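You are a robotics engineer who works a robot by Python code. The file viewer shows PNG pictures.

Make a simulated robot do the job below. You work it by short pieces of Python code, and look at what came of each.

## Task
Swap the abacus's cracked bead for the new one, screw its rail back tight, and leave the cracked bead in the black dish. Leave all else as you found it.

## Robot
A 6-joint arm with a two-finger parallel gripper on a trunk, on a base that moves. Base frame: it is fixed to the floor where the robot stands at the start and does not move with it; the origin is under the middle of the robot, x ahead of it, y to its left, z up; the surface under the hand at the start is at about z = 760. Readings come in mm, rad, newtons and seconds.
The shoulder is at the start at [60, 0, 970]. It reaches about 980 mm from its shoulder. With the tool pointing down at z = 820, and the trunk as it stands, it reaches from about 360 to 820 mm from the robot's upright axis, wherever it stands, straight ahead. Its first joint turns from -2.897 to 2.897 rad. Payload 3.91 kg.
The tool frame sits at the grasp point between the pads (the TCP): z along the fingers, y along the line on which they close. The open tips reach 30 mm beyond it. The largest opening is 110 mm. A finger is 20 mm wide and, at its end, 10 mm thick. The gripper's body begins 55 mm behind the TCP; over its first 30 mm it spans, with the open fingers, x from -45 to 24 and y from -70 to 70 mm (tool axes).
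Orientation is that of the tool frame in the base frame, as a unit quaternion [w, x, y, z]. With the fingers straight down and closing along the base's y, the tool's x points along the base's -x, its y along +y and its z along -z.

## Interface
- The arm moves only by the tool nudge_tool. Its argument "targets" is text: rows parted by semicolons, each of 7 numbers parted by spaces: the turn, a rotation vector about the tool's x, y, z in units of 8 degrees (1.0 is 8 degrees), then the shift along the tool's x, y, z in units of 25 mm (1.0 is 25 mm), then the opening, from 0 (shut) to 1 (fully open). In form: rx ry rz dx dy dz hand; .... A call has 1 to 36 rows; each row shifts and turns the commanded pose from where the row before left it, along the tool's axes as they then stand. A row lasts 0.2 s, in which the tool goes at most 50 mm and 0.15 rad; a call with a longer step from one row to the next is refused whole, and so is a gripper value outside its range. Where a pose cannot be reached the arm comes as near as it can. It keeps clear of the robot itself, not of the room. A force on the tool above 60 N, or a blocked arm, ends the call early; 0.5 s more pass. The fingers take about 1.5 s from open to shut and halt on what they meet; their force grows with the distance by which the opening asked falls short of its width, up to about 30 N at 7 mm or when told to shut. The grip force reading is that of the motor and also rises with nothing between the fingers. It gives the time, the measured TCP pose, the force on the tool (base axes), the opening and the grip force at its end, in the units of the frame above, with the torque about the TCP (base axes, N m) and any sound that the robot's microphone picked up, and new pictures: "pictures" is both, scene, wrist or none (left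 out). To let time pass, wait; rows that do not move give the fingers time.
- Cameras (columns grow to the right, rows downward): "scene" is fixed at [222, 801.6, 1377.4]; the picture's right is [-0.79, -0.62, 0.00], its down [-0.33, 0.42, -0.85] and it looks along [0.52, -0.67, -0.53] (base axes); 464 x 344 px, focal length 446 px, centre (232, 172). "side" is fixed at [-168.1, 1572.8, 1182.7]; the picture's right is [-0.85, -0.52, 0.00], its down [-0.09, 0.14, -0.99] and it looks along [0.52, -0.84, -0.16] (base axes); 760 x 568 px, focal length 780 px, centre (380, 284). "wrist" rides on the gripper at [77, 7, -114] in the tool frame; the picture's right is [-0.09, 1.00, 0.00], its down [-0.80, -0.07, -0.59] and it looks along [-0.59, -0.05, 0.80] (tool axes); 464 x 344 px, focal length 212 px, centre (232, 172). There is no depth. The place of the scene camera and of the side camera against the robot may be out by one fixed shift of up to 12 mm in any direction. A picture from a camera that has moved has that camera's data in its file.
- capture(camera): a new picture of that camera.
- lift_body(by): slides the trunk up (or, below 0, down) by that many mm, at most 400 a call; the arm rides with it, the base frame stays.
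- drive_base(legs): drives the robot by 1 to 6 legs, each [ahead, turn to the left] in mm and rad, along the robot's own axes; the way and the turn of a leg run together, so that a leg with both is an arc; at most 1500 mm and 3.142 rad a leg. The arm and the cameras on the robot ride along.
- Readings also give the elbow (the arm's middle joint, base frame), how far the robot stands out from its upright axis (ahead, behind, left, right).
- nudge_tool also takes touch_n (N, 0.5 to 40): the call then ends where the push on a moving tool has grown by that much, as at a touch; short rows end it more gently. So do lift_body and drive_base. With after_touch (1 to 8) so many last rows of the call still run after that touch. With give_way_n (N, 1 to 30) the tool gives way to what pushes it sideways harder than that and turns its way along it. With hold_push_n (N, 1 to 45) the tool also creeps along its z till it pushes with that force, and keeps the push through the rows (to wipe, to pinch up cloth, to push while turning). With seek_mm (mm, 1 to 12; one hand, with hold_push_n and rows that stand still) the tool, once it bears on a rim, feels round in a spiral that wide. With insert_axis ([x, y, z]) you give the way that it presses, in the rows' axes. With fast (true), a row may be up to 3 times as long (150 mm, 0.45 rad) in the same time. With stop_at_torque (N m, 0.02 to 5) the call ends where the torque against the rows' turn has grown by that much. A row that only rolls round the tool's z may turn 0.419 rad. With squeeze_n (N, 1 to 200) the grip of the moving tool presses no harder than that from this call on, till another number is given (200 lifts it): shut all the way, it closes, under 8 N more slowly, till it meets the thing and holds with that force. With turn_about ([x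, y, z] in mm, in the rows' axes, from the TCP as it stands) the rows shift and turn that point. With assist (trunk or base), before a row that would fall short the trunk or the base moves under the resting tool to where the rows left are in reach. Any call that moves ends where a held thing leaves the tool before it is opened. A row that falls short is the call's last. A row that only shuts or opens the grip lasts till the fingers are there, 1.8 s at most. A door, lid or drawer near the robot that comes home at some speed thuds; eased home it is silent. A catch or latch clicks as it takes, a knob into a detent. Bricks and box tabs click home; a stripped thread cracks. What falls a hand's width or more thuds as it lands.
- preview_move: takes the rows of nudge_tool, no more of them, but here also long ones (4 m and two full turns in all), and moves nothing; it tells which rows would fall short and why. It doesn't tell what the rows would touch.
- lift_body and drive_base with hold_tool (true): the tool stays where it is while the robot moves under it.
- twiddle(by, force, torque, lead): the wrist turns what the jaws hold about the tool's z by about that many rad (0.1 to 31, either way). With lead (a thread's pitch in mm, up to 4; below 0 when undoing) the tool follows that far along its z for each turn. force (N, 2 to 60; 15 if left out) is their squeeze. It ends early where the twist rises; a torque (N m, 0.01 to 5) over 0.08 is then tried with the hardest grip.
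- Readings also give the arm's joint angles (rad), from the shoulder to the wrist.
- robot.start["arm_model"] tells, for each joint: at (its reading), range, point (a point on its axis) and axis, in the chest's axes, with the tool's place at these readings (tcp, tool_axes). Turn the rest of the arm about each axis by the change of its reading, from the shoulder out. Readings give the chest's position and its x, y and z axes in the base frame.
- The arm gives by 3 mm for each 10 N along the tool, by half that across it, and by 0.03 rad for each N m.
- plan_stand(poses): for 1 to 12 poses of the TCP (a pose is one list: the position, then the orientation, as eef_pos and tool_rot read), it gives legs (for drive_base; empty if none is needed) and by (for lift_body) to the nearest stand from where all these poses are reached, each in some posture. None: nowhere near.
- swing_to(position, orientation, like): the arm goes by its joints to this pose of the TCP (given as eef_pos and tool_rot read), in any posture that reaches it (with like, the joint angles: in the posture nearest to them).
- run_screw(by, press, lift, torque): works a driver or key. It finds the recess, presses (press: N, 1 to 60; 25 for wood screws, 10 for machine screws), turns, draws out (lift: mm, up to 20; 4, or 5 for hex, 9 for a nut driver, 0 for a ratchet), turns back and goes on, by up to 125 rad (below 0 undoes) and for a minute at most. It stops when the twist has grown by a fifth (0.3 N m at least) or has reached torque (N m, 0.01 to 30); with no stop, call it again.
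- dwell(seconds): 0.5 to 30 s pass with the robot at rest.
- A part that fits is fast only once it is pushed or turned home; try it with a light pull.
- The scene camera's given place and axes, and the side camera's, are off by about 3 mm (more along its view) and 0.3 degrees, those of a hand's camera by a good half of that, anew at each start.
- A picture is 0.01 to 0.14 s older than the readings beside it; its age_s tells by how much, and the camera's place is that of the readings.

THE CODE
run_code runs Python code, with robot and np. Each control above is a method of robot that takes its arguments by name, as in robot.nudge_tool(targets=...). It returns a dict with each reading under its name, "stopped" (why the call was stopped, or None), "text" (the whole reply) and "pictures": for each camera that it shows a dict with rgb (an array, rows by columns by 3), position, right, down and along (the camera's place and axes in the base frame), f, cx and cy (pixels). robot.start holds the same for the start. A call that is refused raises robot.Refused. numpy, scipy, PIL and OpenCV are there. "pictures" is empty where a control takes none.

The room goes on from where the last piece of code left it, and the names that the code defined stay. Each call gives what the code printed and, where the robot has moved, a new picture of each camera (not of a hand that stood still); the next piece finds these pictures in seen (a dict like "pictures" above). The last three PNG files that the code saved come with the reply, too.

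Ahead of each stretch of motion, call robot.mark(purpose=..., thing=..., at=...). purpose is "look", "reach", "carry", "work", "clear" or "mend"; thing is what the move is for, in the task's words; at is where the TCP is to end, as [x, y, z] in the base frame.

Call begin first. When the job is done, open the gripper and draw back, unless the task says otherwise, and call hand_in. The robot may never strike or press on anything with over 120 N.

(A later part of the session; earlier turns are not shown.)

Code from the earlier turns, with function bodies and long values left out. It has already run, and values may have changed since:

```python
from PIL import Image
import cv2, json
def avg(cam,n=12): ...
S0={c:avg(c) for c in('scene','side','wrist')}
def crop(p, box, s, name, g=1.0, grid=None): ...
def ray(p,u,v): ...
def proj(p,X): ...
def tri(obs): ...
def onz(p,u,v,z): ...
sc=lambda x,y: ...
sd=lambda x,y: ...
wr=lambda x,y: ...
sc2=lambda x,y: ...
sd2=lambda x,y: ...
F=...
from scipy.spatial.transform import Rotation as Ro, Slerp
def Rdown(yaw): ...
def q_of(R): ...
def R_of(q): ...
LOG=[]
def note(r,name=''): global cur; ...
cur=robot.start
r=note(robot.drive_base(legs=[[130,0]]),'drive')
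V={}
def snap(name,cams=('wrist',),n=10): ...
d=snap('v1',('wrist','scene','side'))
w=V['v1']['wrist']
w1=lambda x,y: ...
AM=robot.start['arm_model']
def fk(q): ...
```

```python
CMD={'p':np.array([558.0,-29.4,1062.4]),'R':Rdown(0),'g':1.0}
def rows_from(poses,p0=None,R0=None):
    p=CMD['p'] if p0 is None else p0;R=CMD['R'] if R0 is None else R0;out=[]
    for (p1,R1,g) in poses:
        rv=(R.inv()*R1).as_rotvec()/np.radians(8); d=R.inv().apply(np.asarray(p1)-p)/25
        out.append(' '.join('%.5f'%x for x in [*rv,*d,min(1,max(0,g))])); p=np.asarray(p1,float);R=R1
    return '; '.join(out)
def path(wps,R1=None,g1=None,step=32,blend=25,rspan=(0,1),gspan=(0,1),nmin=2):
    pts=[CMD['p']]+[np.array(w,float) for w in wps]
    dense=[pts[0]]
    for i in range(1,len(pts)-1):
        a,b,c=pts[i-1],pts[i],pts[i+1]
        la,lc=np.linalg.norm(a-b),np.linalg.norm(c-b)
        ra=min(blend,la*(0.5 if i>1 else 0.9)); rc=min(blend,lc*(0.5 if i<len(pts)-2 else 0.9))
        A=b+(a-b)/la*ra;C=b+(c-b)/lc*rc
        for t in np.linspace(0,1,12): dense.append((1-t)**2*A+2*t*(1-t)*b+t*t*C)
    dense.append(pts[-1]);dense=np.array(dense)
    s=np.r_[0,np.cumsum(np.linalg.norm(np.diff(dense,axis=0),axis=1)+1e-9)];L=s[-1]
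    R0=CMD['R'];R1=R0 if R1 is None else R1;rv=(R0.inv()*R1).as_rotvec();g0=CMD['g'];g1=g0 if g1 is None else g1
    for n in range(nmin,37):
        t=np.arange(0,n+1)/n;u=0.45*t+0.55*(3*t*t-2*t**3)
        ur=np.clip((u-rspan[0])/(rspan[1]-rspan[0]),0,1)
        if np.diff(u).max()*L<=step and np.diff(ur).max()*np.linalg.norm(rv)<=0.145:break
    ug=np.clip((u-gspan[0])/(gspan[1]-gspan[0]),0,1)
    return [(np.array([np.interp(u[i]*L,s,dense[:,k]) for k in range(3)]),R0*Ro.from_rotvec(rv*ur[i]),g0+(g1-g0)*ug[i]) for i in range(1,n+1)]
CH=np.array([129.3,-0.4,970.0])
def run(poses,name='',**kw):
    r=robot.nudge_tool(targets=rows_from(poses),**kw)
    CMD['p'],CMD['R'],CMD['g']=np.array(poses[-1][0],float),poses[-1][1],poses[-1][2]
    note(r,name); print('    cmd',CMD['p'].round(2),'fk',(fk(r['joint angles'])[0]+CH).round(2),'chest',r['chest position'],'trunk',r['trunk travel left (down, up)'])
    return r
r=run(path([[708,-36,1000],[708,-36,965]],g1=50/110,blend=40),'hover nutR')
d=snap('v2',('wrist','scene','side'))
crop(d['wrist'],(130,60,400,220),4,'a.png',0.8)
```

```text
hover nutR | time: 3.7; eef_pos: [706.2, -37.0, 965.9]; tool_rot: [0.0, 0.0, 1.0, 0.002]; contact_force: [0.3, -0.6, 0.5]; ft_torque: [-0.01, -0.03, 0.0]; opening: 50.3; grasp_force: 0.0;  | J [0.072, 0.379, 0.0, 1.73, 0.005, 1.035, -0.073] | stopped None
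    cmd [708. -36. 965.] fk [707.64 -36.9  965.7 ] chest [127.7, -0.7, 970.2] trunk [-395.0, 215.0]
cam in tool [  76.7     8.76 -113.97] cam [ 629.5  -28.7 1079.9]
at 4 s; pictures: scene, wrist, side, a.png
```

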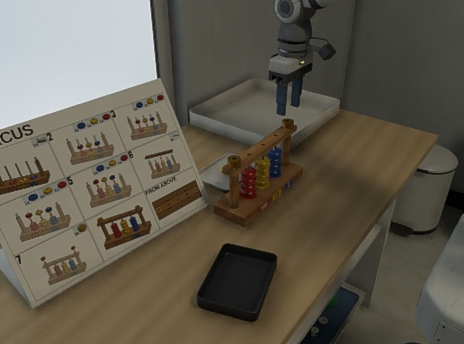

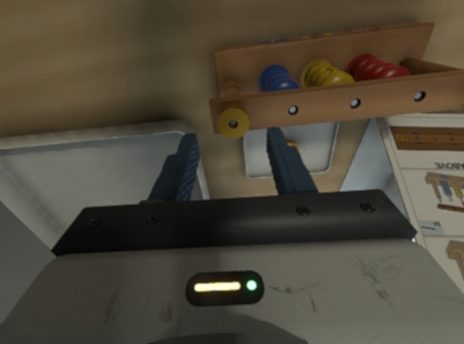

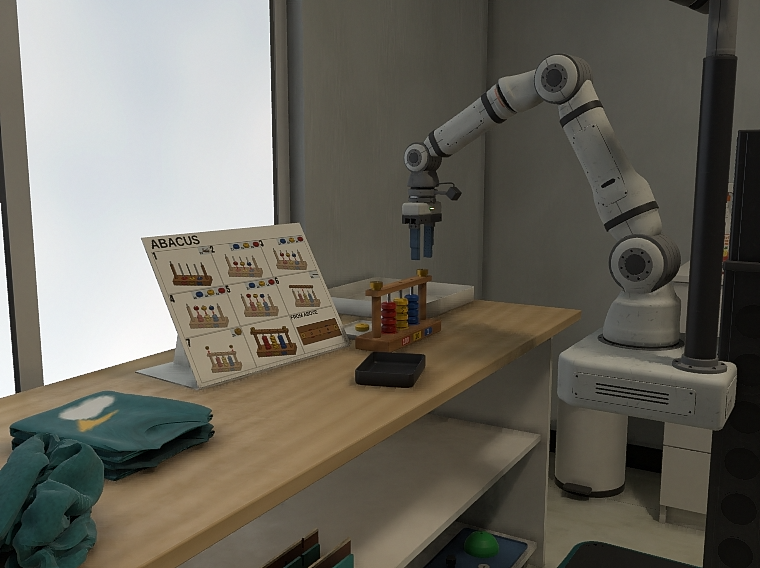

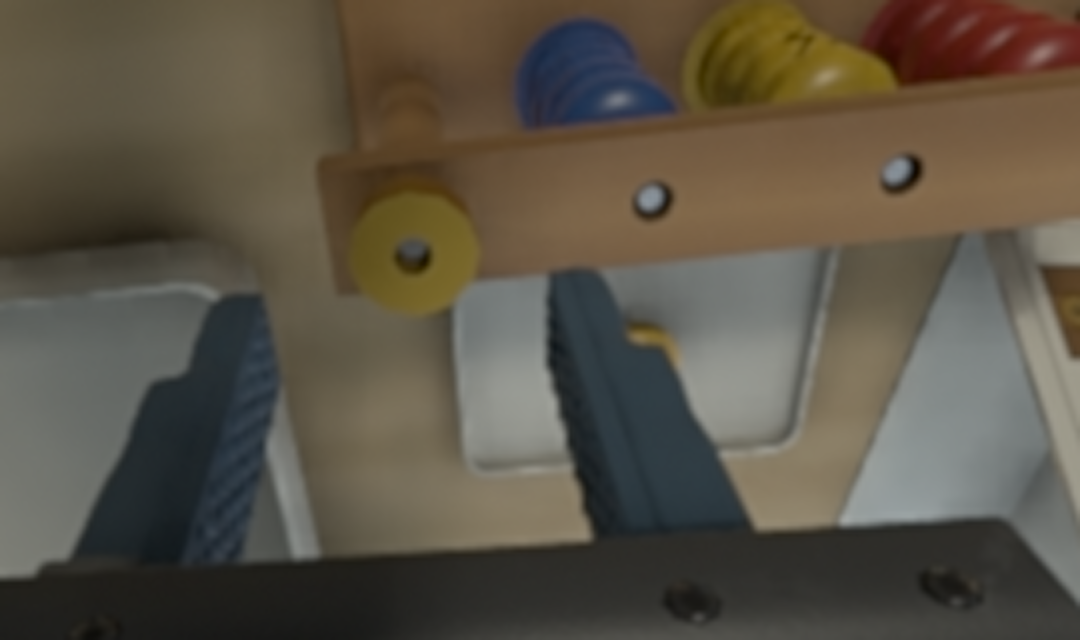

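```python
from scipy.ndimage import map_coordinates, gaussian_filter1d
from scipy.optimize import least_squares
def samp(p,uv):
    a=p['f32'] if 'f32' in p else p['rgb'].astype(float)
    return np.stack([map_coordinates(a[...,k],[uv[...,1]-.5,uv[...,0]-.5],order=3,mode='nearest') for k in range(3)],-1)
def fitcirc(p,c,z,r,band=2.0,ang=(0,360),it=3,fixr=False,angs=None):
    c=np.array(c[:2],float); A=np.radians(np.arange(ang[0],ang[1],6.)) if angs is None else np.radians(np.array(angs,float))
    D=np.c_[np.cos(A),np.sin(A)]
    for _ in range(it):
        rs=r+np.linspace(-band,band,61)
        X=np.concatenate([c+D[:,None,:]*rs[None,:,None],np.full((len(A),61,1),z)],-1)
        s=samp(p,proj(p,X)); g=np.linalg.norm(gaussian_filter1d(s,2,axis=1,order=1),axis=-1)
        k=g.argmax(1); E=c+D*rs[k][:,None]
        if fixr:
            f=least_squares(lambda x:np.linalg.norm(E-x,axis=1)-r,c,loss='cauchy',f_scale=.2); c=f.x
        else:
            f=least_squares(lambda x:np.linalg.norm(E-x[:2],axis=1)-x[2],[*c,r],loss='cauchy',f_scale=.2); c=f.x[:2]; r=f.x[2]
    return np.r_[c,z].round(2),round(r,2),round(float(np.median(abs(f.fun))),2)
def ortho(p,c,z,h=(30,30),s=12,name=None,g=0.8,circles=()):
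    # top view: right=+y, down=+x
    xs=c[0]+(np.arange(2*h[0]*s)+.5)/s-h[0]; ys=c[1]+(np.arange(2*h[1]*s)+.5)/s-h[1]
    X=np.stack([*np.meshgrid(xs,ys,indexing='ij'),np.full((len(xs),len(ys)),z)],-1)
    a=np.ascontiguousarray((255*(np.clip(samp(p,proj(p,X)),0,255)/255)**g).astype(np.uint8))
    for (cx,cy,r) in circles:
        cv2.circle(a,(int(((cy-c[1]+h[1])*s-.5)*16),int(((cx-c[0]+h[0])*s-.5)*16)),int(r*s*16),(0,255,0),1,cv2.LINE_AA,4)
    if name: Image.fromarray(a).save(name)
    return a
w2=V['v2']['wrist'];w1p=V['v1']['wrist']
for z in (903,906,909):
    print('nut',fitcirc(w2,onz(w2,130+413/4,60+255/4,z),z,14,ang=(-110,110)),fitcirc(w1p,onz(*w1(216,457),z),z,14,band=3,ang=(-110,110)))
    print(' hole',fitcirc(w2,onz(w2,130+413/4,60+255/4,z),z,4,band=1))
for z in (887,890,893):
    print('rail holes',[fitcirc(w2,onz(w2,u,v,z),z,4.6,band=1) for u,v in[(293.2,110),(355.2,103),(419.5,96)]],onz(*w1(407,399),z),onz(*w1(601,384),z))
print(tri([w1(216,457),(w2,130+413/4,60+255/4)]),tri([w1(407,399),(w2,293.2,110)]),tri([w1(601,384),(w2,355.2,103)]))
ortho(w2,(707,60),890,(30,130),5,'a.png')
crop(V['v2']['side'],(395,225,450,300),14,'b.png',0.7)
crop(V['v2']['scene'],(262,80,317,145),14,'c.png',0.7)
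```

```text
nut (array([707.16, -33.67, 903.  ]), np.float64(14.42), 0.26) (array([712.67, -36.06, 903.  ]), np.float64(14.46), 0.32)
 hole (array([707.15, -33.81, 903.  ]), np.float64(4.15), 0.07)
nut (array([705.74, -33.58, 906.  ]), np.float64(14.17), 0.25) (array([710.13, -35.87, 906.  ]), np.float64(14.34), 0.35)
 hole (array([705.83, -33.73, 906.  ]), np.float64(4.08), 0.07)
nut (array([704.53, -33.49, 909.  ]), np.float64(13.93), 0.25) (array([707.6 , -35.79, 909.  ]), np.float64(14.15), 0.33)
 hole (array([704.52, -33.64, 909.  ]), np.float64(4.01), 0.07)
rail holes [(array([706.13,  22.66, 887.  ]), np.float64(3.99), 0.17), (array([704.37,  78.82, 887.  ]), np.float64(4.3), 0.05), (array([702.81, 134.82, 887.  ]), np.float64(4.5), 0.07)] [709.9  18.6 887. ] [709.4  73.4 887. ]
rail holes [(array([704.94,  21.87, 890.  ]), np.float64(3.92), 0.17), (array([703.21,  77.15, 890.  ]), np.float64(4.23), 0.05), (array([701.67, 132.28, 890.  ]), np.float64(4.43), 0.07)] [707.5  18.2 890. ] [707.   72.4 890. ]
rail holes [(array([703.74,  21.07, 893.  ]), np.float64(3.86), 0.17), (array([702.05,  75.48, 893.  ]), np.float64(4.16), 0.06), (array([700.53, 129.73, 893.  ]), np.float64(4.36), 0.06)] [705.1  17.8 893. ] [704.6  71.4 893. ]
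(array([699.6, -34.6, 919. ]), [[0.8, -0.0], [-1.6, 0.0]]) (array([698.9,  17.5, 901.7]), [[0.6, 0.2], [-1.2, -0.4]]) (array([696.6,  68.4, 903.9]), [[0.3, 0.2], [-0.7, -0.4]])
at 4 s; pictures: a.png, b.png, c.png
```

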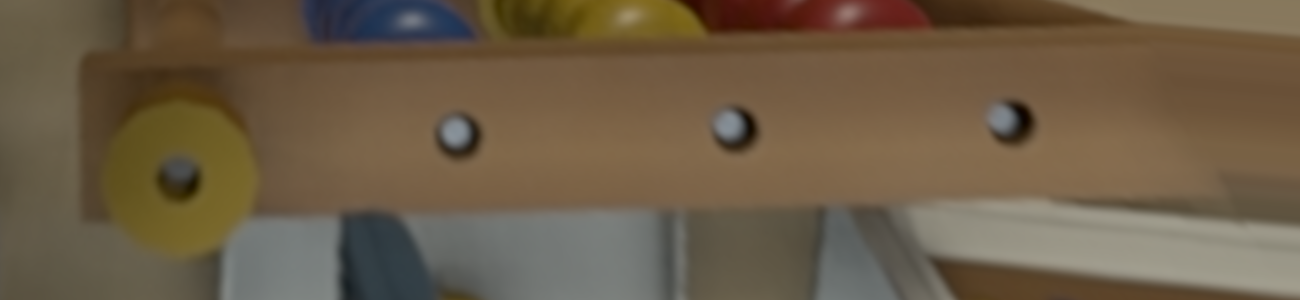

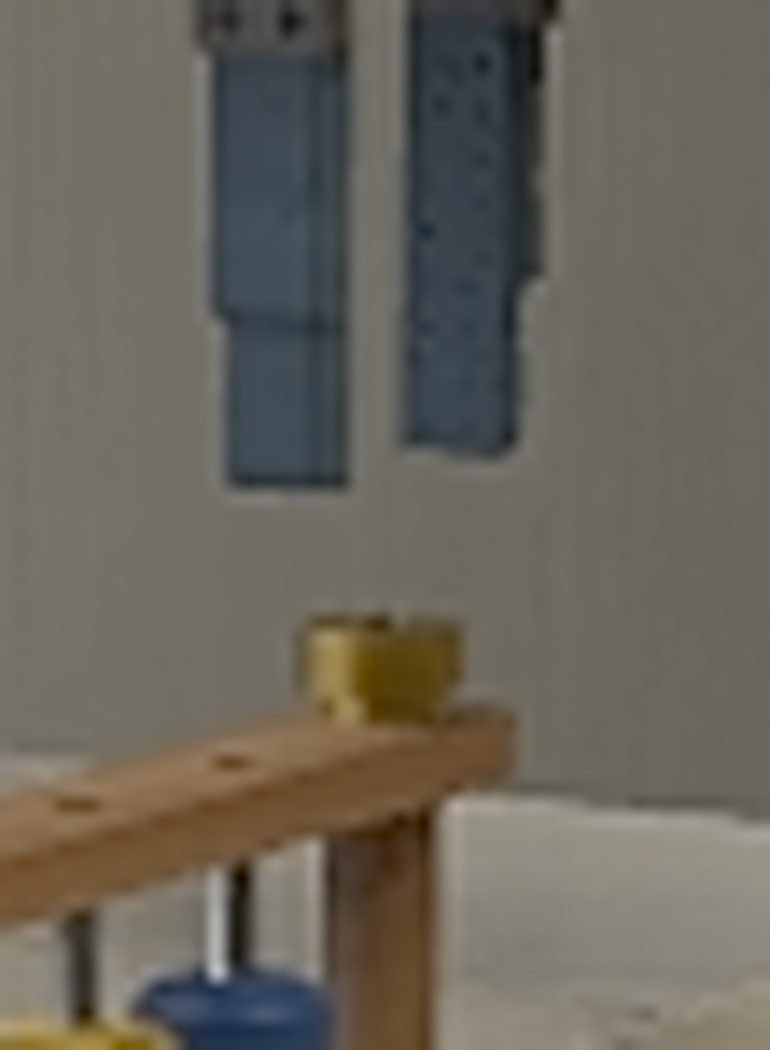

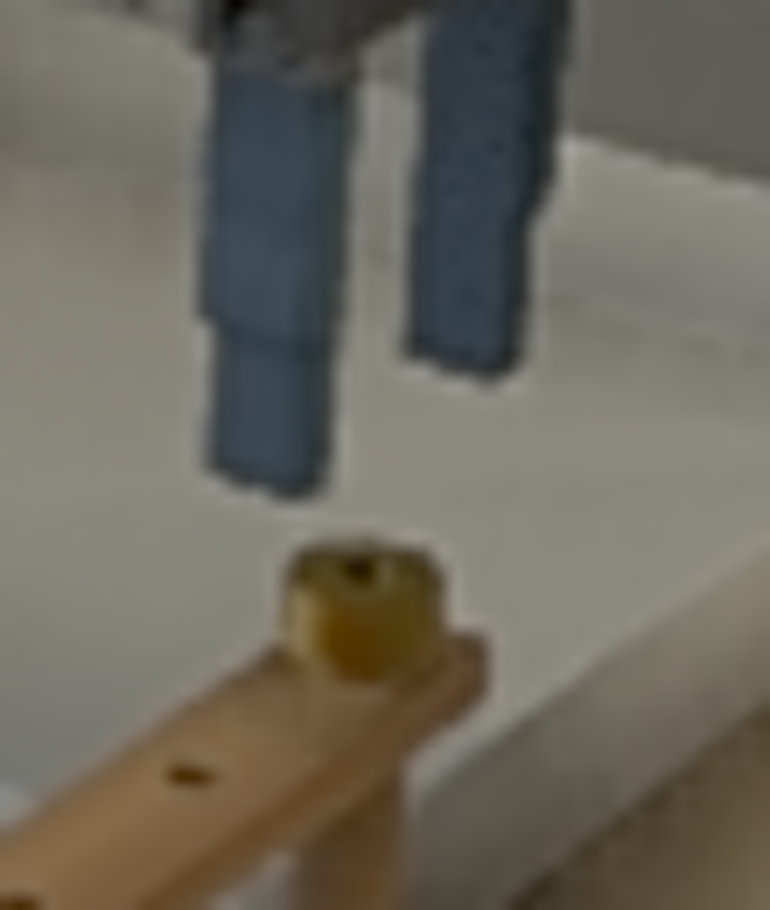

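```python
def incam(w,p,R):
    Ri=R.inv();q=dict(w)
    q['position']=Ri.apply(w['position']-p)
    for k in('right','down','along'): q[k]=Ri.apply(w[k])
    return q
for nm,w,r in [('0',S0['wrist'],robot.start),('1',w1p,LOG[0][1]),('2',w2,LOG[1][1])]:
    p,R=fk(r['joint angles']); q=incam(w,p+r['chest position'],Ro.from_matrix(np.array(r['chest axes']).T)*R)
    print(nm,q['position'].round(2),q['right'].round(4),q['down'].round(4),q['along'].round(4),(Rdown(0).inv()*R).as_rotvec().round(4),r['tool_rot'],r['chest axes'],p+r['chest position'],r['eef_pos'])
WT=incam(w2,fk(cur['joint angles'])[0]+cur['chest position'],fk(cur['joint angles'])[1])
def overlay(p,box,s,lines,name,g=0.6,cam=None):
    a=crop(p,box,s,None,g)
    for L in lines:
        uv=(proj(cam or p,np.array(L,float))-box[:2])*s-.5
        cv2.polylines(a,[(uv*16).astype(np.int32)],False,(0,255,0),1,cv2.LINE_AA,4)
    Image.fromarray(a).save(name)
def fing(o):
    return [[(10,s*o/2,-40),(10,s*o/2,30),(-10,s*o/2,30),(-10,s*o/2,-40)] for s in(1,-1)]+[[(10,s*o/2,30),(10,s*(o/2+10),30),(10,s*(o/2+10),10)] for s in(1,-1)]
overlay(w2,(140,100,330,215),7,fing(50.3),'a.png',cam=WT)
overlay(w1p,(80,110,390,215),4.5,fing(110),'b.png',cam=WT)
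sd3=lambda x,y:(S0['side'],395+x/14,225+y/14); sc3=lambda x,y:(S0['scene'],262+x/14,80+y/14)
print(tri([sd3(375,469),sc3(365.5,418)]),tri([sd3(381,622),sc3(363,570)]))
```

```text
0 [  75.98    6.98 -113.02] [-0.088   0.9961  0.0013] [-0.8016 -0.0702 -0.5937] [-0.5912 -0.0533  0.8047] [ 0.     -0.0007 -0.0001] [0.0, 0.0, 1.0, 0.0] [[1.0, 0.0, -0.0001], [0.0, 1.0, 0.0], [0.0001, 0.0, 1.0]] [ 428.74642613  -28.7821204  1063.22132973] [429.4, -29.8, 1061.4]
1 [  74.11    7.18 -112.4 ] [-8.91e-02  9.96e-01  5.00e-04] [-0.801  -0.0713 -0.5944] [-0.592  -0.0534  0.8042] [ 0.     -0.0007 -0.0001] [0.0, 0.0, 1.0, 0.0] [[1.0, -0.0001, -0.0004], [0.0001, 1.0, 0.0], [0.0004, 0.0, 1.0]] [ 556.54642613  -29.8821204  1063.02132973] [556.8, -28.9, 1062.4]
2 [  76.79    8.88 -113.81] [-0.0856  0.9963  0.0013] [-0.8001 -0.0681 -0.5959] [-0.5936 -0.052   0.8031] [-0.0045  0.002   0.0015] [0.0, 0.0, 1.0, 0.002] [[1.0, -0.0001, 0.0], [0.0001, 1.0, -0.0001], [0.0, 0.0001, 1.0]] [706.04483233 -37.19907456 965.90059976] [706.2, -37.0, 965.9]
(array([714. , -43.5, 941.8]), [[-0.7, -0.1], [0.7, 0.1]]) (array([710.2, -39.4, 916.4]), [[-0.7, -0.0], [0.7, 0.1]])
at 4 s; pictures: a.png, b.png
```

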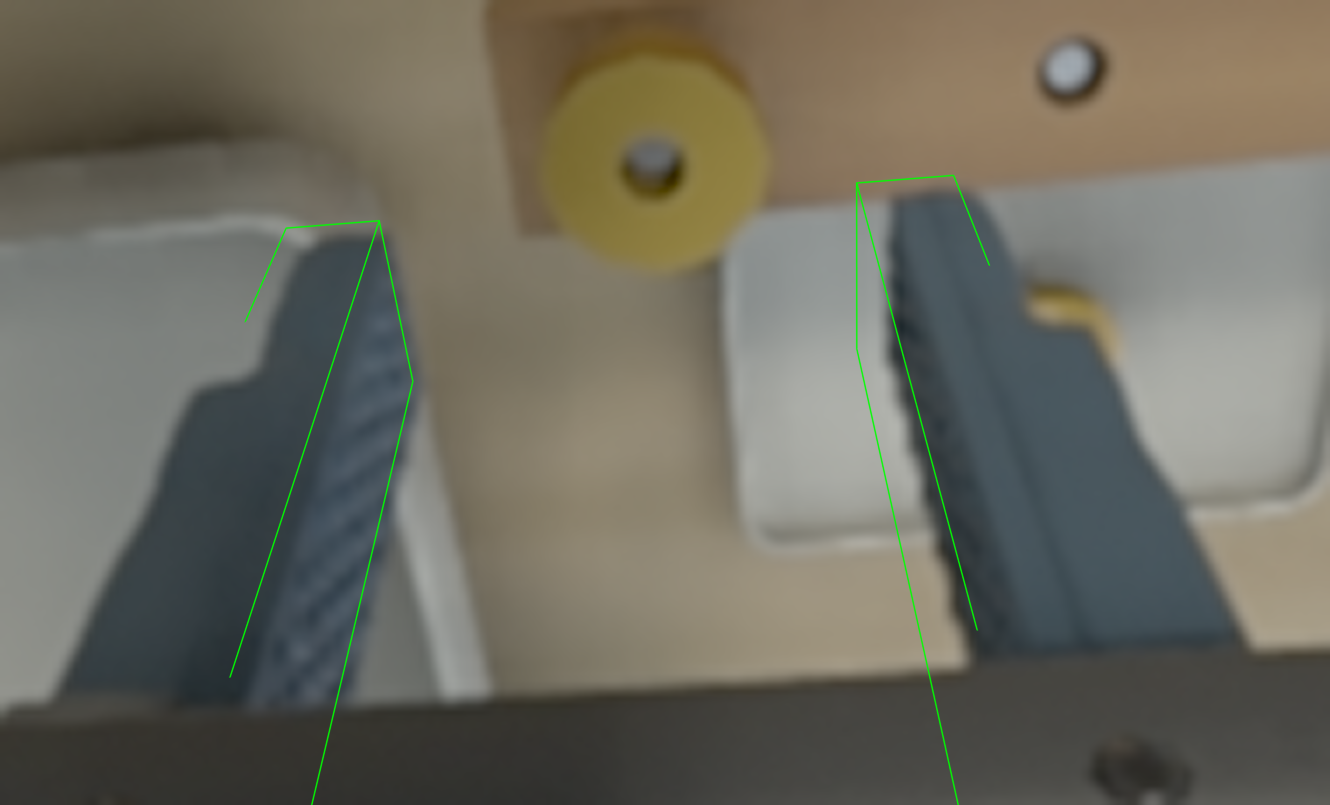

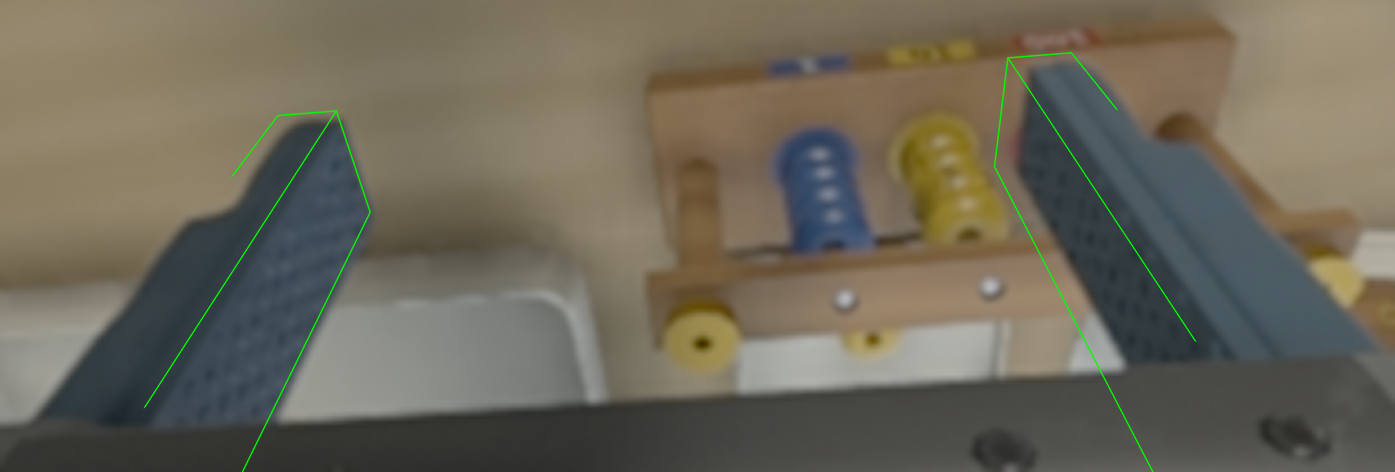

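```python
CH=np.array([128.3,-0.3,969.5])
Rc=Ro.from_matrix(np.array([[-0.0876,0.9961,0.001],[-0.8009,-0.0699,-0.5947],[-0.5923,-0.0529,0.8040]]).T)
CAMT=np.array([77.6,6.5,-114.0])
def tool(r=None):
    r=r or cur; p,R=fk(r['joint angles']); return p+CH+[0,0,-(r['trunk travel left (down, up)'][1]-215)],R
def mycam(w,r):
    p,R=tool(r);q=dict(w);M=(R*Rc).as_matrix()
    q['position']=p+R.apply(CAMT);q['right'],q['down'],q['along']=M.T;return q
def toolcam(w):
    q=dict(w);q['position']=CAMT.copy();q['right'],q['down'],q['along']=Rc.as_matrix().T;return q
V['v1']['r']=LOG[0][1];V['v2']['r']=LOG[1][1]
def snap(name,cams=('wrist',),n=10):
    d={c:avg(c,n) for c in cams}; d['r']=cur; V[name]=d
    if 'wrist' in d: d['w']=mycam(d['wrist'],cur); d['t']=toolcam(d['wrist'])
    return d
for k in('v1','v2'): V[k]['w']=mycam(V[k]['wrist'],V[k]['r']);V[k]['t']=toolcam(V[k]['wrist'])
a,b=V['v1']['w'],V['v2']['w']
for z in (906,908,910,912):
    print('nut',fitcirc(b,onz(b,233.25,123.7,z),z,14,ang=(-110,110)),fitcirc(a,onz(a,236,186.2,z),z,14,band=3,ang=(-110,110)))
for z in (888,890,892,894):
    print('rail holes',[fitcirc(b,onz(b,u,v,z),z,4.6,band=1)[0] for u,v in[(293.2,110),(355.2,103),(419.5,96)]],onz(a,*w1(407,399)[1:],z),onz(a,*w1(601,384)[1:],z))
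p,R=tool();print(p,p+R.apply([0,0,25]))
overlay(w2,(140,100,330,215),7,fing(53),'a.png',cam=V['v2']['t'])
```

```text
nut (array([705.02, -35.61, 906.  ]), np.float64(14.14), 0.25) (array([708.01, -36.03, 906.  ]), np.float64(14.37), 0.39)
nut (array([704.19, -35.57, 908.  ]), np.float64(13.96), 0.24) (array([706.3 , -35.88, 908.  ]), np.float64(14.27), 0.32)
nut (array([703.22, -35.51, 910.  ]), np.float64(13.82), 0.22) (array([704.64, -35.82, 910.  ]), np.float64(14.14), 0.31)
nut (array([702.43, -35.43, 912.  ]), np.float64(13.64), 0.25) (array([702.95, -35.69, 912.  ]), np.float64(14.06), 0.32)
rail holes [array([705.07,  20.2 , 888.  ]), array([703.46,  75.9 , 888.  ]), array([702.02, 131.47, 888.  ])] [706.8  18.6 888. ] [706.2  73.4 888. ]
rail holes [array([704.28,  19.67, 890.  ]), array([702.68,  74.79, 890.  ]), array([701.25, 129.77, 890.  ])] [705.2  18.3 890. ] [704.6  72.7 890. ]
rail holes [array([703.5 ,  19.14, 892.  ]), array([701.91,  73.68, 892.  ]), array([700.5 , 128.08, 892.  ])] [703.6  18.  892. ] [703.  72. 892.]
rail holes [array([702.7,  18.6, 894. ]), array([701.13,  72.56, 894.  ]), array([699.74, 126.39, 894.  ])] [702.1  17.7 894. ] [701.4  71.3 894. ]
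[706.64483233 -36.79907456 965.20059976] [706.59510795 -36.6875507  940.20089797]
at 4 s; pictures: a.png
```

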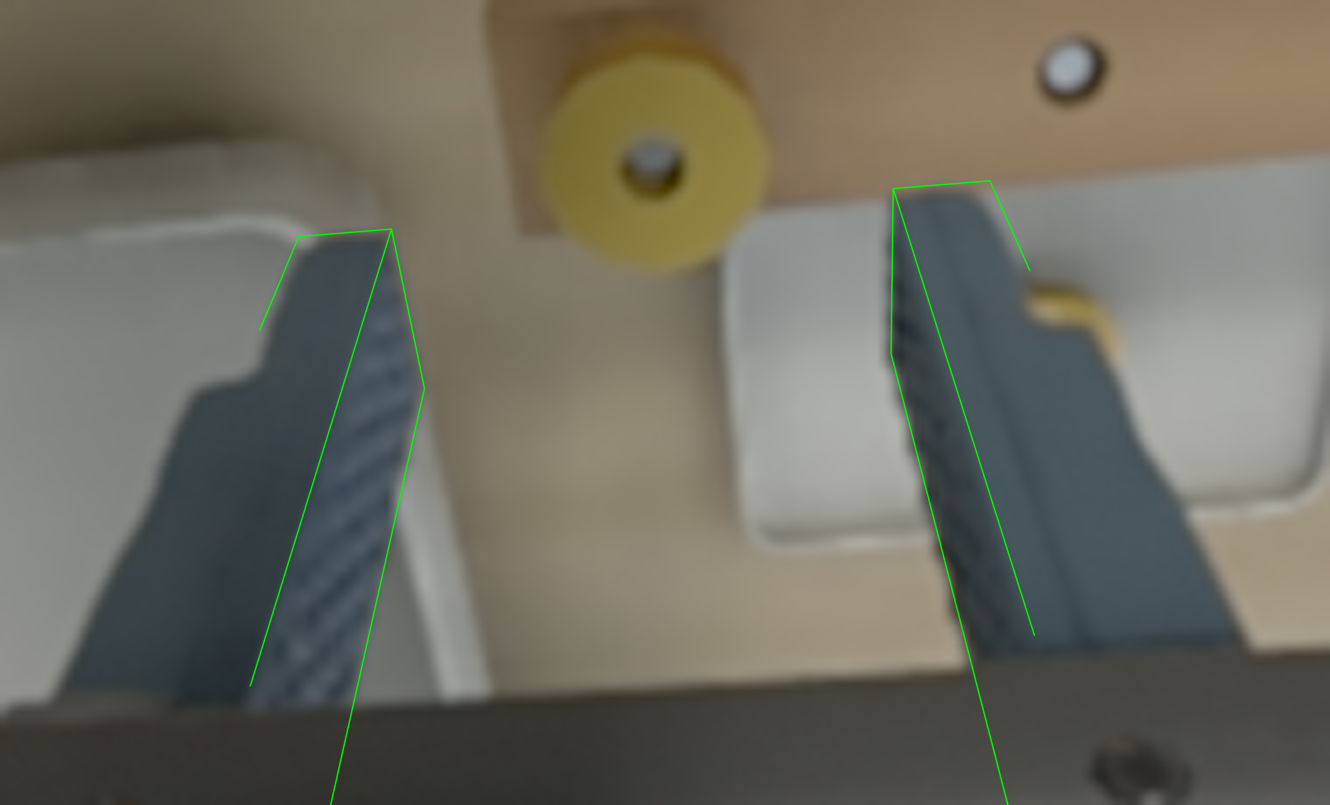

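```python
CMD['p']=CMD['p']-[1.15,0.1,0.1]
def run(poses,name='',**kw):
    r=robot.nudge_tool(targets=rows_from(poses),**kw)
    CMD['p'],CMD['R'],CMD['g']=np.array(poses[-1][0],float),poses[-1][1],poses[-1][2]
    note(r,name); state(); return r
def yaw_of(R): 
    x=R.apply([-1,0,0]); return np.degrees(np.arctan2(x[1],x[0]))
def state():
    p,R=tool(); print('    cmd',CMD['p'].round(2),'yaw %.1f'%yaw_of(CMD['R']),'fk',p.round(2),'yaw %.2f'%yaw_of(R),'zaxis',R.apply([0,0,1]).round(4),'tip',(p+R.apply([0,0,24])).round(2),'chest',cur['chest position'],'trunk',cur['trunk travel left (down, up)'])
r=run(path([[703.7,-35.5,926]],g1=38/110,step=14),'down nutR')
d=snap('v3',('wrist','scene','side'))
for z in (906,908,910,912):
    print('nut',fitcirc(d['w'],(703.7,-35.5),z,14,band=3,ang=(-110,110)),fitcirc(d['w'],(703.7,-35.5),z,4,band=2))
crop(d['wrist'],(140,90,330,215),6,'a.png',0.7)
crop(d['side'],(395,225,450,300),12,'b.png',0.7)
```

```text
down nutR | time: 5.1; eef_pos: [702.7, -35.1, 926.7]; tool_rot: [-0.001, 0.0, 1.0, 0.002]; contact_force: [-0.1, -0.1, -0.4]; ft_torque: [0.01, -0.01, 0.05]; opening: 37.6; grasp_force: 0.0;  | J [0.07, 0.414, 0.0, 1.792, 0.005, 0.937, -0.073] | stopped None
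    cmd [703.7 -35.5 926. ] yaw 0.0 fk [702.53 -35.52 926.67] yaw 0.01 zaxis [-0.001   0.0041 -1.    ] tip [702.51 -35.43 902.67] chest [127.8, -0.7, 970.2] trunk [-395.0, 215.0]
nut (array([706.32, -34.98, 906.  ]), np.float64(14.25), 0.18) (array([706.64, -35.05, 906.  ]), np.float64(4.05), 0.06)
nut (array([705.13, -34.89, 908.  ]), np.float64(14.02), 0.19) (array([705.43, -34.96, 908.  ]), np.float64(4.0), 0.07)
nut (array([703.95, -34.8 , 910.  ]), np.float64(13.81), 0.19) (array([704.22, -34.89, 910.  ]), np.float64(3.93), 0.06)
nut (array([702.78, -34.69, 912.  ]), np.float64(13.59), 0.19) (array([703.01, -34.8 , 912.  ]), np.float64(3.87), 0.06)
at 5 s; pictures: scene, wrist, side, a.png, b.png
```

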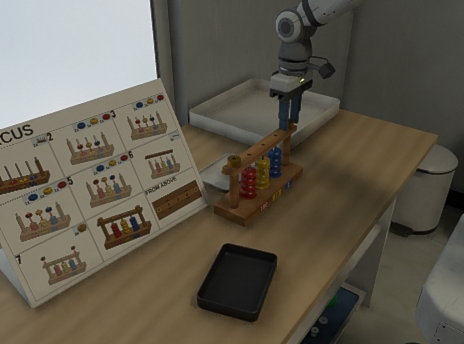

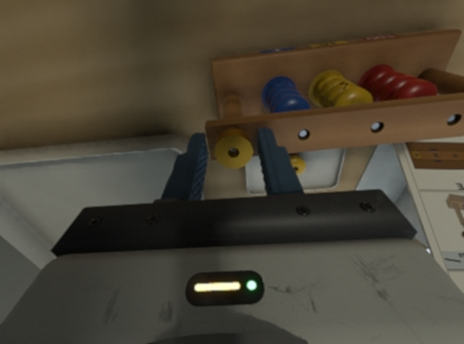

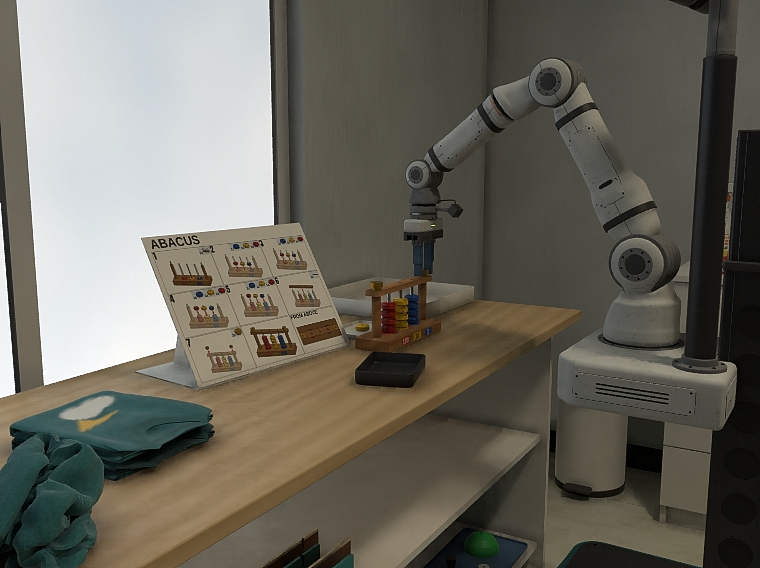

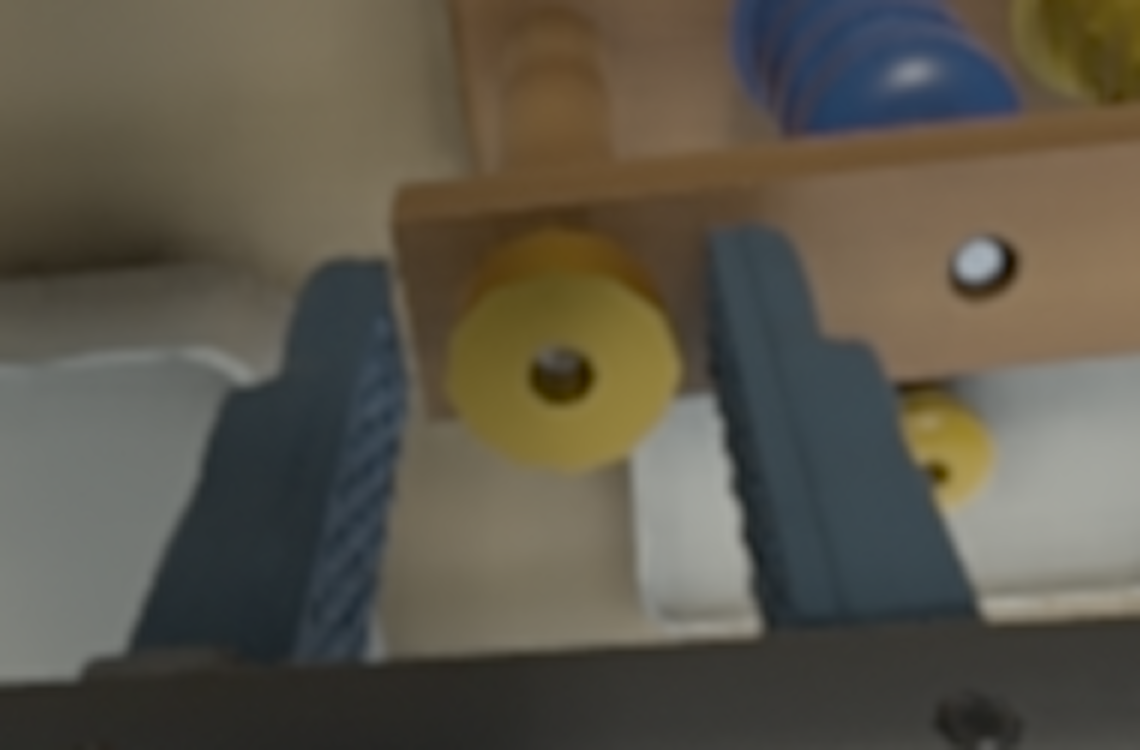

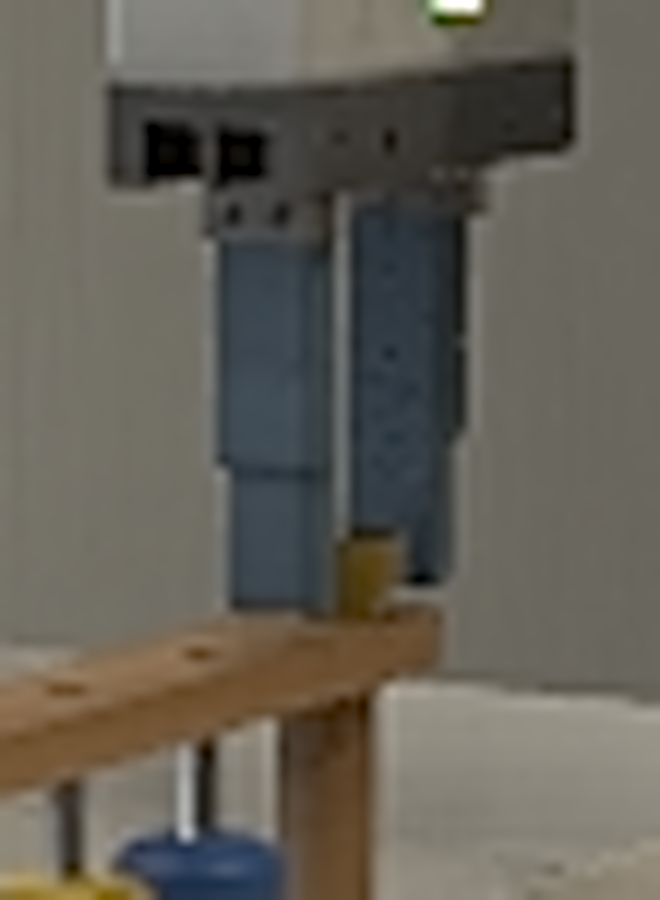

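```python
r=run(path([CMD['p']+[1.6,0.4,-0.3]],g1=33/110),'centre')
robot.mark(purpose='work',thing="the rail's right nut",at=[704,-35,937])
r=note(robot.twiddle(by=-6.28,lead=-1.25,torque=0.3),'twiddle');state()
d=snap('v4',('wrist','scene','side'))
for z in (908,910,912):
    print('nut',fitcirc(d['w'],(703.7,-35.5),z,4,band=3))
crop(d['wrist'],(140,90,330,215),6,'a.png',0.7)
crop(d['side'],(395,225,450,300),12,'b.png',0.7)
```

```text
centre | time: 5.9; eef_pos: [703.7, -34.3, 924.7]; tool_rot: [-0.001, 0.0, 1.0, 0.002]; contact_force: [-0.6, 0.7, 0.7]; ft_torque: [0.03, 0.0, 0.0]; opening: 33.7; grasp_force: 0.0;  | J [0.068, 0.417, 0.0, 1.787, 0.005, 0.937, -0.072] | stopped None
    cmd [705.3 -35.1 925.7] yaw 0.0 fk [704.43 -34.62 926.72] yaw 0.07 zaxis [ 0.001  0.004 -1.   ] tip [704.46 -34.53 902.72] chest [127.8, -0.7, 970.2] trunk [-395.0, 215.0]
twiddle | time: 23.4; eef_pos: [704.5, -35.6, 928.3]; tool_rot: [0.0, 0.001, 1.0, 0.002]; contact_force: [-1.0, 0.0, -0.4]; mean force: [-0.11, -0.38, -1.87]; ft_torque: [0.0, -0.02, -0.03]; opening: 42.5; grasp_force: 0.0;  | J [0.07, 0.415, 0.0, 1.785, 0.003, 0.941, -0.07] | stopped None
    fingers rolled: -6.283
strokes: 4
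    cmd [705.3 -35.1 925.7] yaw 0.0 fk [704.39 -35.98 928.39] yaw -0.10 zaxis [ 9.0e-04  2.4e-03 -1.0e+00] tip [704.41 -35.93 904.39] chest [127.9, -0.7, 970.2] trunk [-395.0, 215.0]
nut (array([706.55, -35.8 , 908.  ]), np.float64(4.03), 0.02)
nut (array([705.36, -35.71, 910.  ]), np.float64(3.97), 0.01)
nut (array([704.17, -35.62, 912.  ]), np.float64(3.91), 0.01)
at 23 s; pictures: scene, wrist, side, a.png, b.png
```

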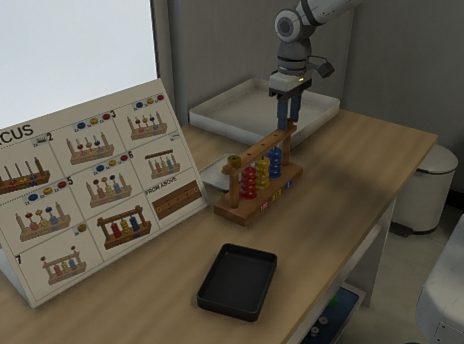

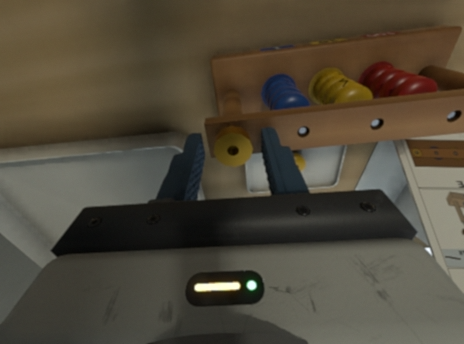

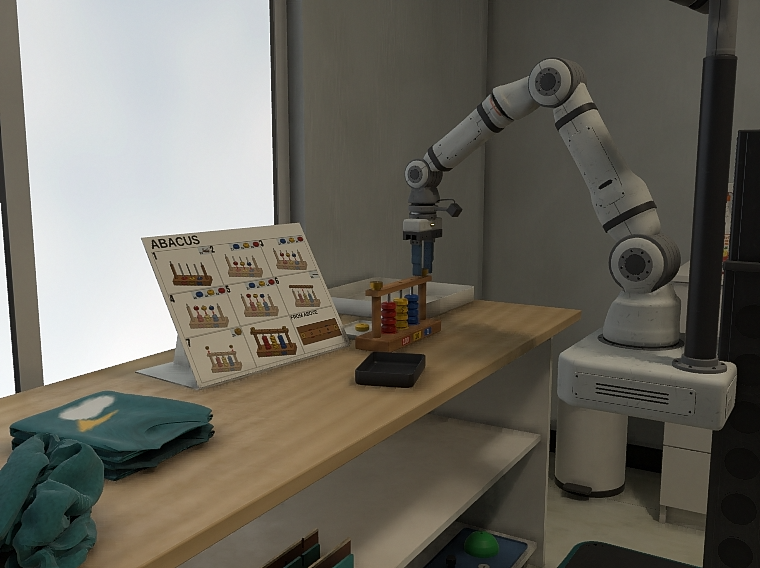

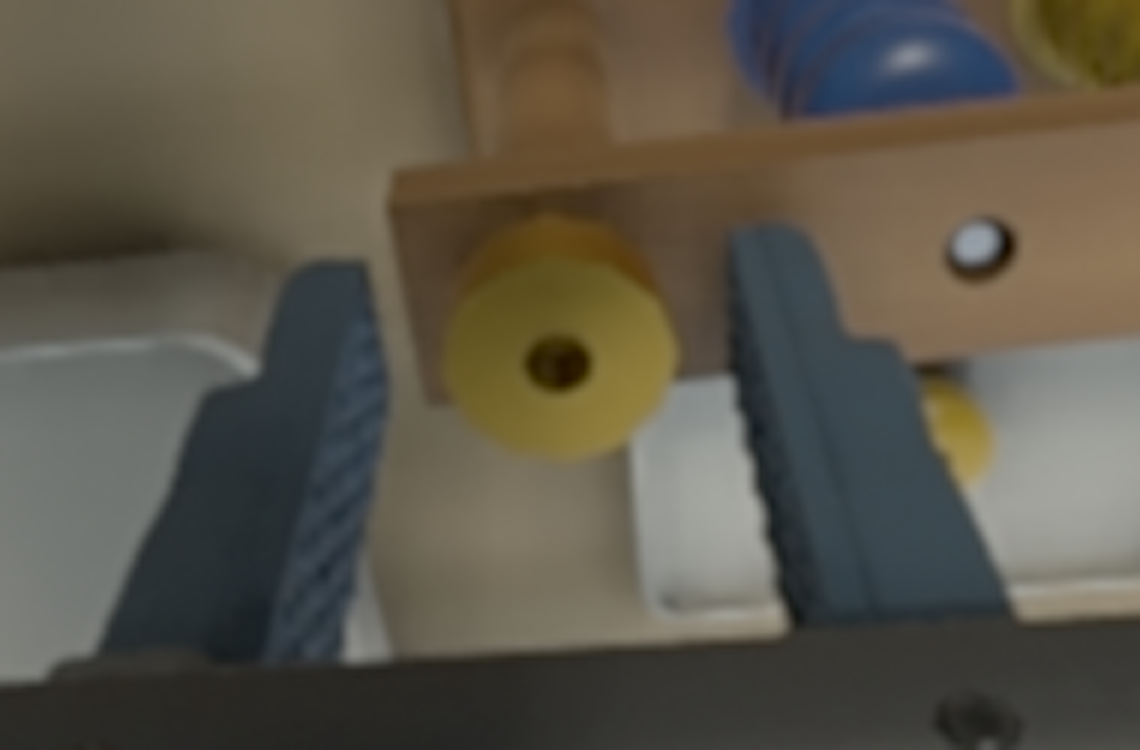

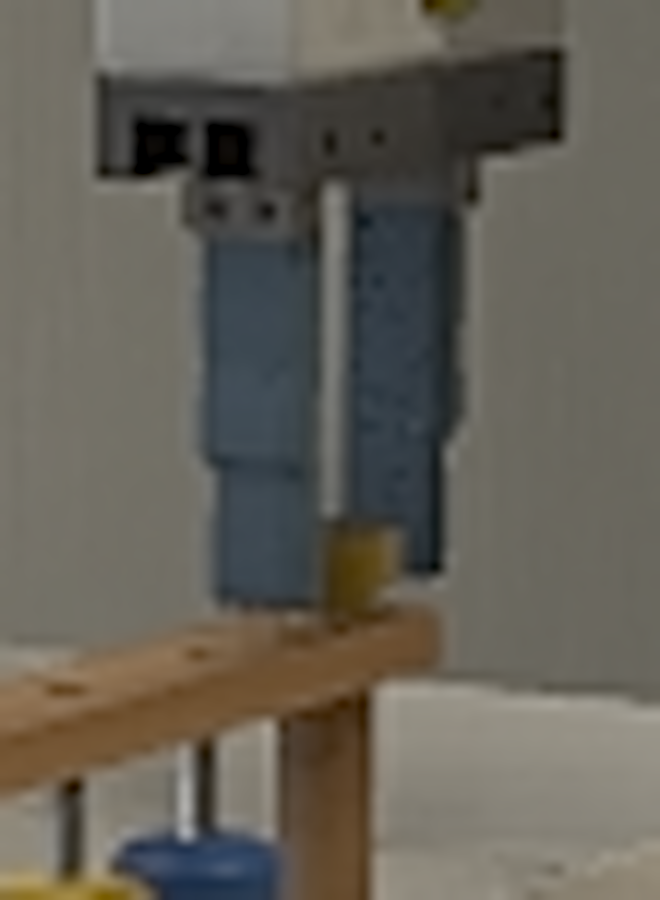

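```python
for k in('v2','v3','v4'):
    w=V[k]['w']
    H=[fitcirc(w,c,892.5,4.5,band=2)[0] for c in[(703.5,19),(702,73.5),(700.5,127.6)]]
    n=fitcirc(w,(704.5,-35.3),909.5,4,band=2)
    print(k,H,n,'rel',n[0]-(H[0]+(H[0]-H[1])),fitcirc(w,(704.5,-35.3),909.5,14,band=2,ang=(-110,110)))
def diffimg(a,b,box,s,name):
    A=crop(a,box,s,None,0.7);B=crop(b,box,s,None,0.7)
    Image.fromarray(np.hstack([A,B,np.clip(128+2*(A.astype(int)-B),0,255).astype(np.uint8)])).save(name)
diffimg(V['v3']['scene'],V['v4']['scene'],(205,105,315,235),4,'a.png')
```

```text
v2 [array([703.22,  19.29, 892.5 ]), array([701.77,  73.43, 892.5 ]), array([700.33, 127.71, 892.5 ])] (array([703.53, -35.66, 909.5 ]), np.float64(3.98), 0.07) rel [-1.14 -0.81 17.  ] (array([703.1 , -35.59, 909.5 ]), np.float64(13.92), 0.18)
v3 [array([704.09,  19.83, 892.5 ]), array([702.46,  74.26, 892.5 ]), array([701.09, 128.71, 892.5 ])] (array([704.53, -34.9 , 909.5 ]), np.float64(3.95), 0.06) rel [-1.19 -0.3  17.  ] (array([704.26, -34.84, 909.5 ]), np.float64(13.86), 0.2)
v4 [array([704.38,  19.23, 892.5 ]), array([702.64,  73.84, 892.5 ]), array([701.15, 128.36, 892.5 ])] (array([705.65, -35.74, 909.5 ]), np.float64(3.99), 0.06) rel [-0.47 -0.36 17.  ] (array([705.55, -35.65, 909.5 ]), np.float64(14.03), 0.13)
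at 23 s; pictures: a.png
```

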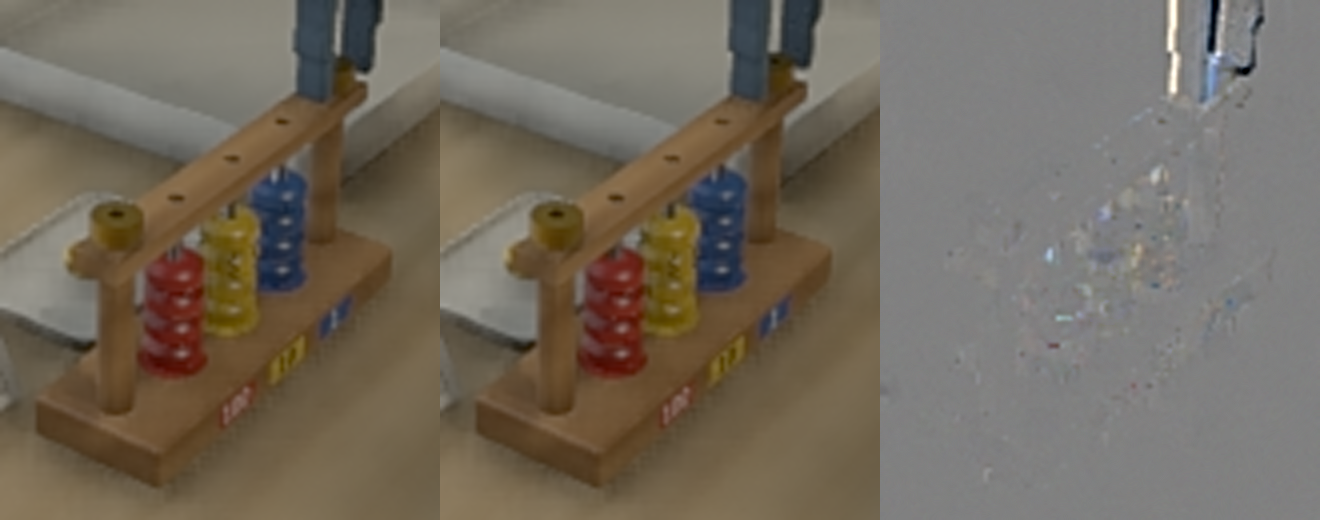

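```python
r=note(robot.twiddle(by=-31,lead=-1.5),'twiddle');state()
d=snap('v5',('wrist','scene','side'))
def nutT(d,z=17):
    t=d['t']; c=fitcirc(t,(0,0),z,4,band=3); o=fitcirc(t,c[0],z,14,band=2,ang=(70,290)); print('  nut in tool',c,o); return c[0]
nutT(d)
w=d['w'];print([fitcirc(w,c,892.5,4.5,band=2)[0] for c in[(703.5,19),(702,73.5),(700.5,127.6)]])
crop(d['wrist'],(140,90,330,215),6,'a.png',0.7)
crop(d['side'],(395,225,450,300),12,'b.png',0.7)
```

```text
twiddle | time: 72.7; eef_pos: [706.1, -35.6, 939.0]; tool_rot: [-0.004, 0.941, -0.338, -0.008]; contact_force: [0.0, 0.0, -0.5]; ft_torque: [-0.03, 0.01, 0.01]; opening: 27.3; grasp_force: 13.4;  | J [0.073, 0.412, 0.0, 1.756, 0.014, 0.988, -2.532] | stopped it has come off its thread and is still held
    fingers rolled: -21.293
strokes: 8
stopped: it has come off its thread and is still held
    cmd [705.3 -35.1 925.7] yaw 0.0 fk [706.14 -35.77 939.39] yaw 140.45 zaxis [-0.0134  0.0127 -0.9998] tip [705.82 -35.47 915.4 ] chest [127.8, -0.7, 970.2] trunk [-395.0, 215.0]
  nut in tool (array([ 0.8 , -0.23, 17.  ]), np.float64(3.72), 0.01) (array([ 0.95, -0.26, 17.  ]), np.float64(13.86), 0.13)
[array([703.18,  18.47, 892.5 ]), array([703.03,  74.38, 892.5 ]), array([699.95, 127.04, 892.5 ])]
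at 73 s; pictures: scene, wrist, side, a.png, b.png
```

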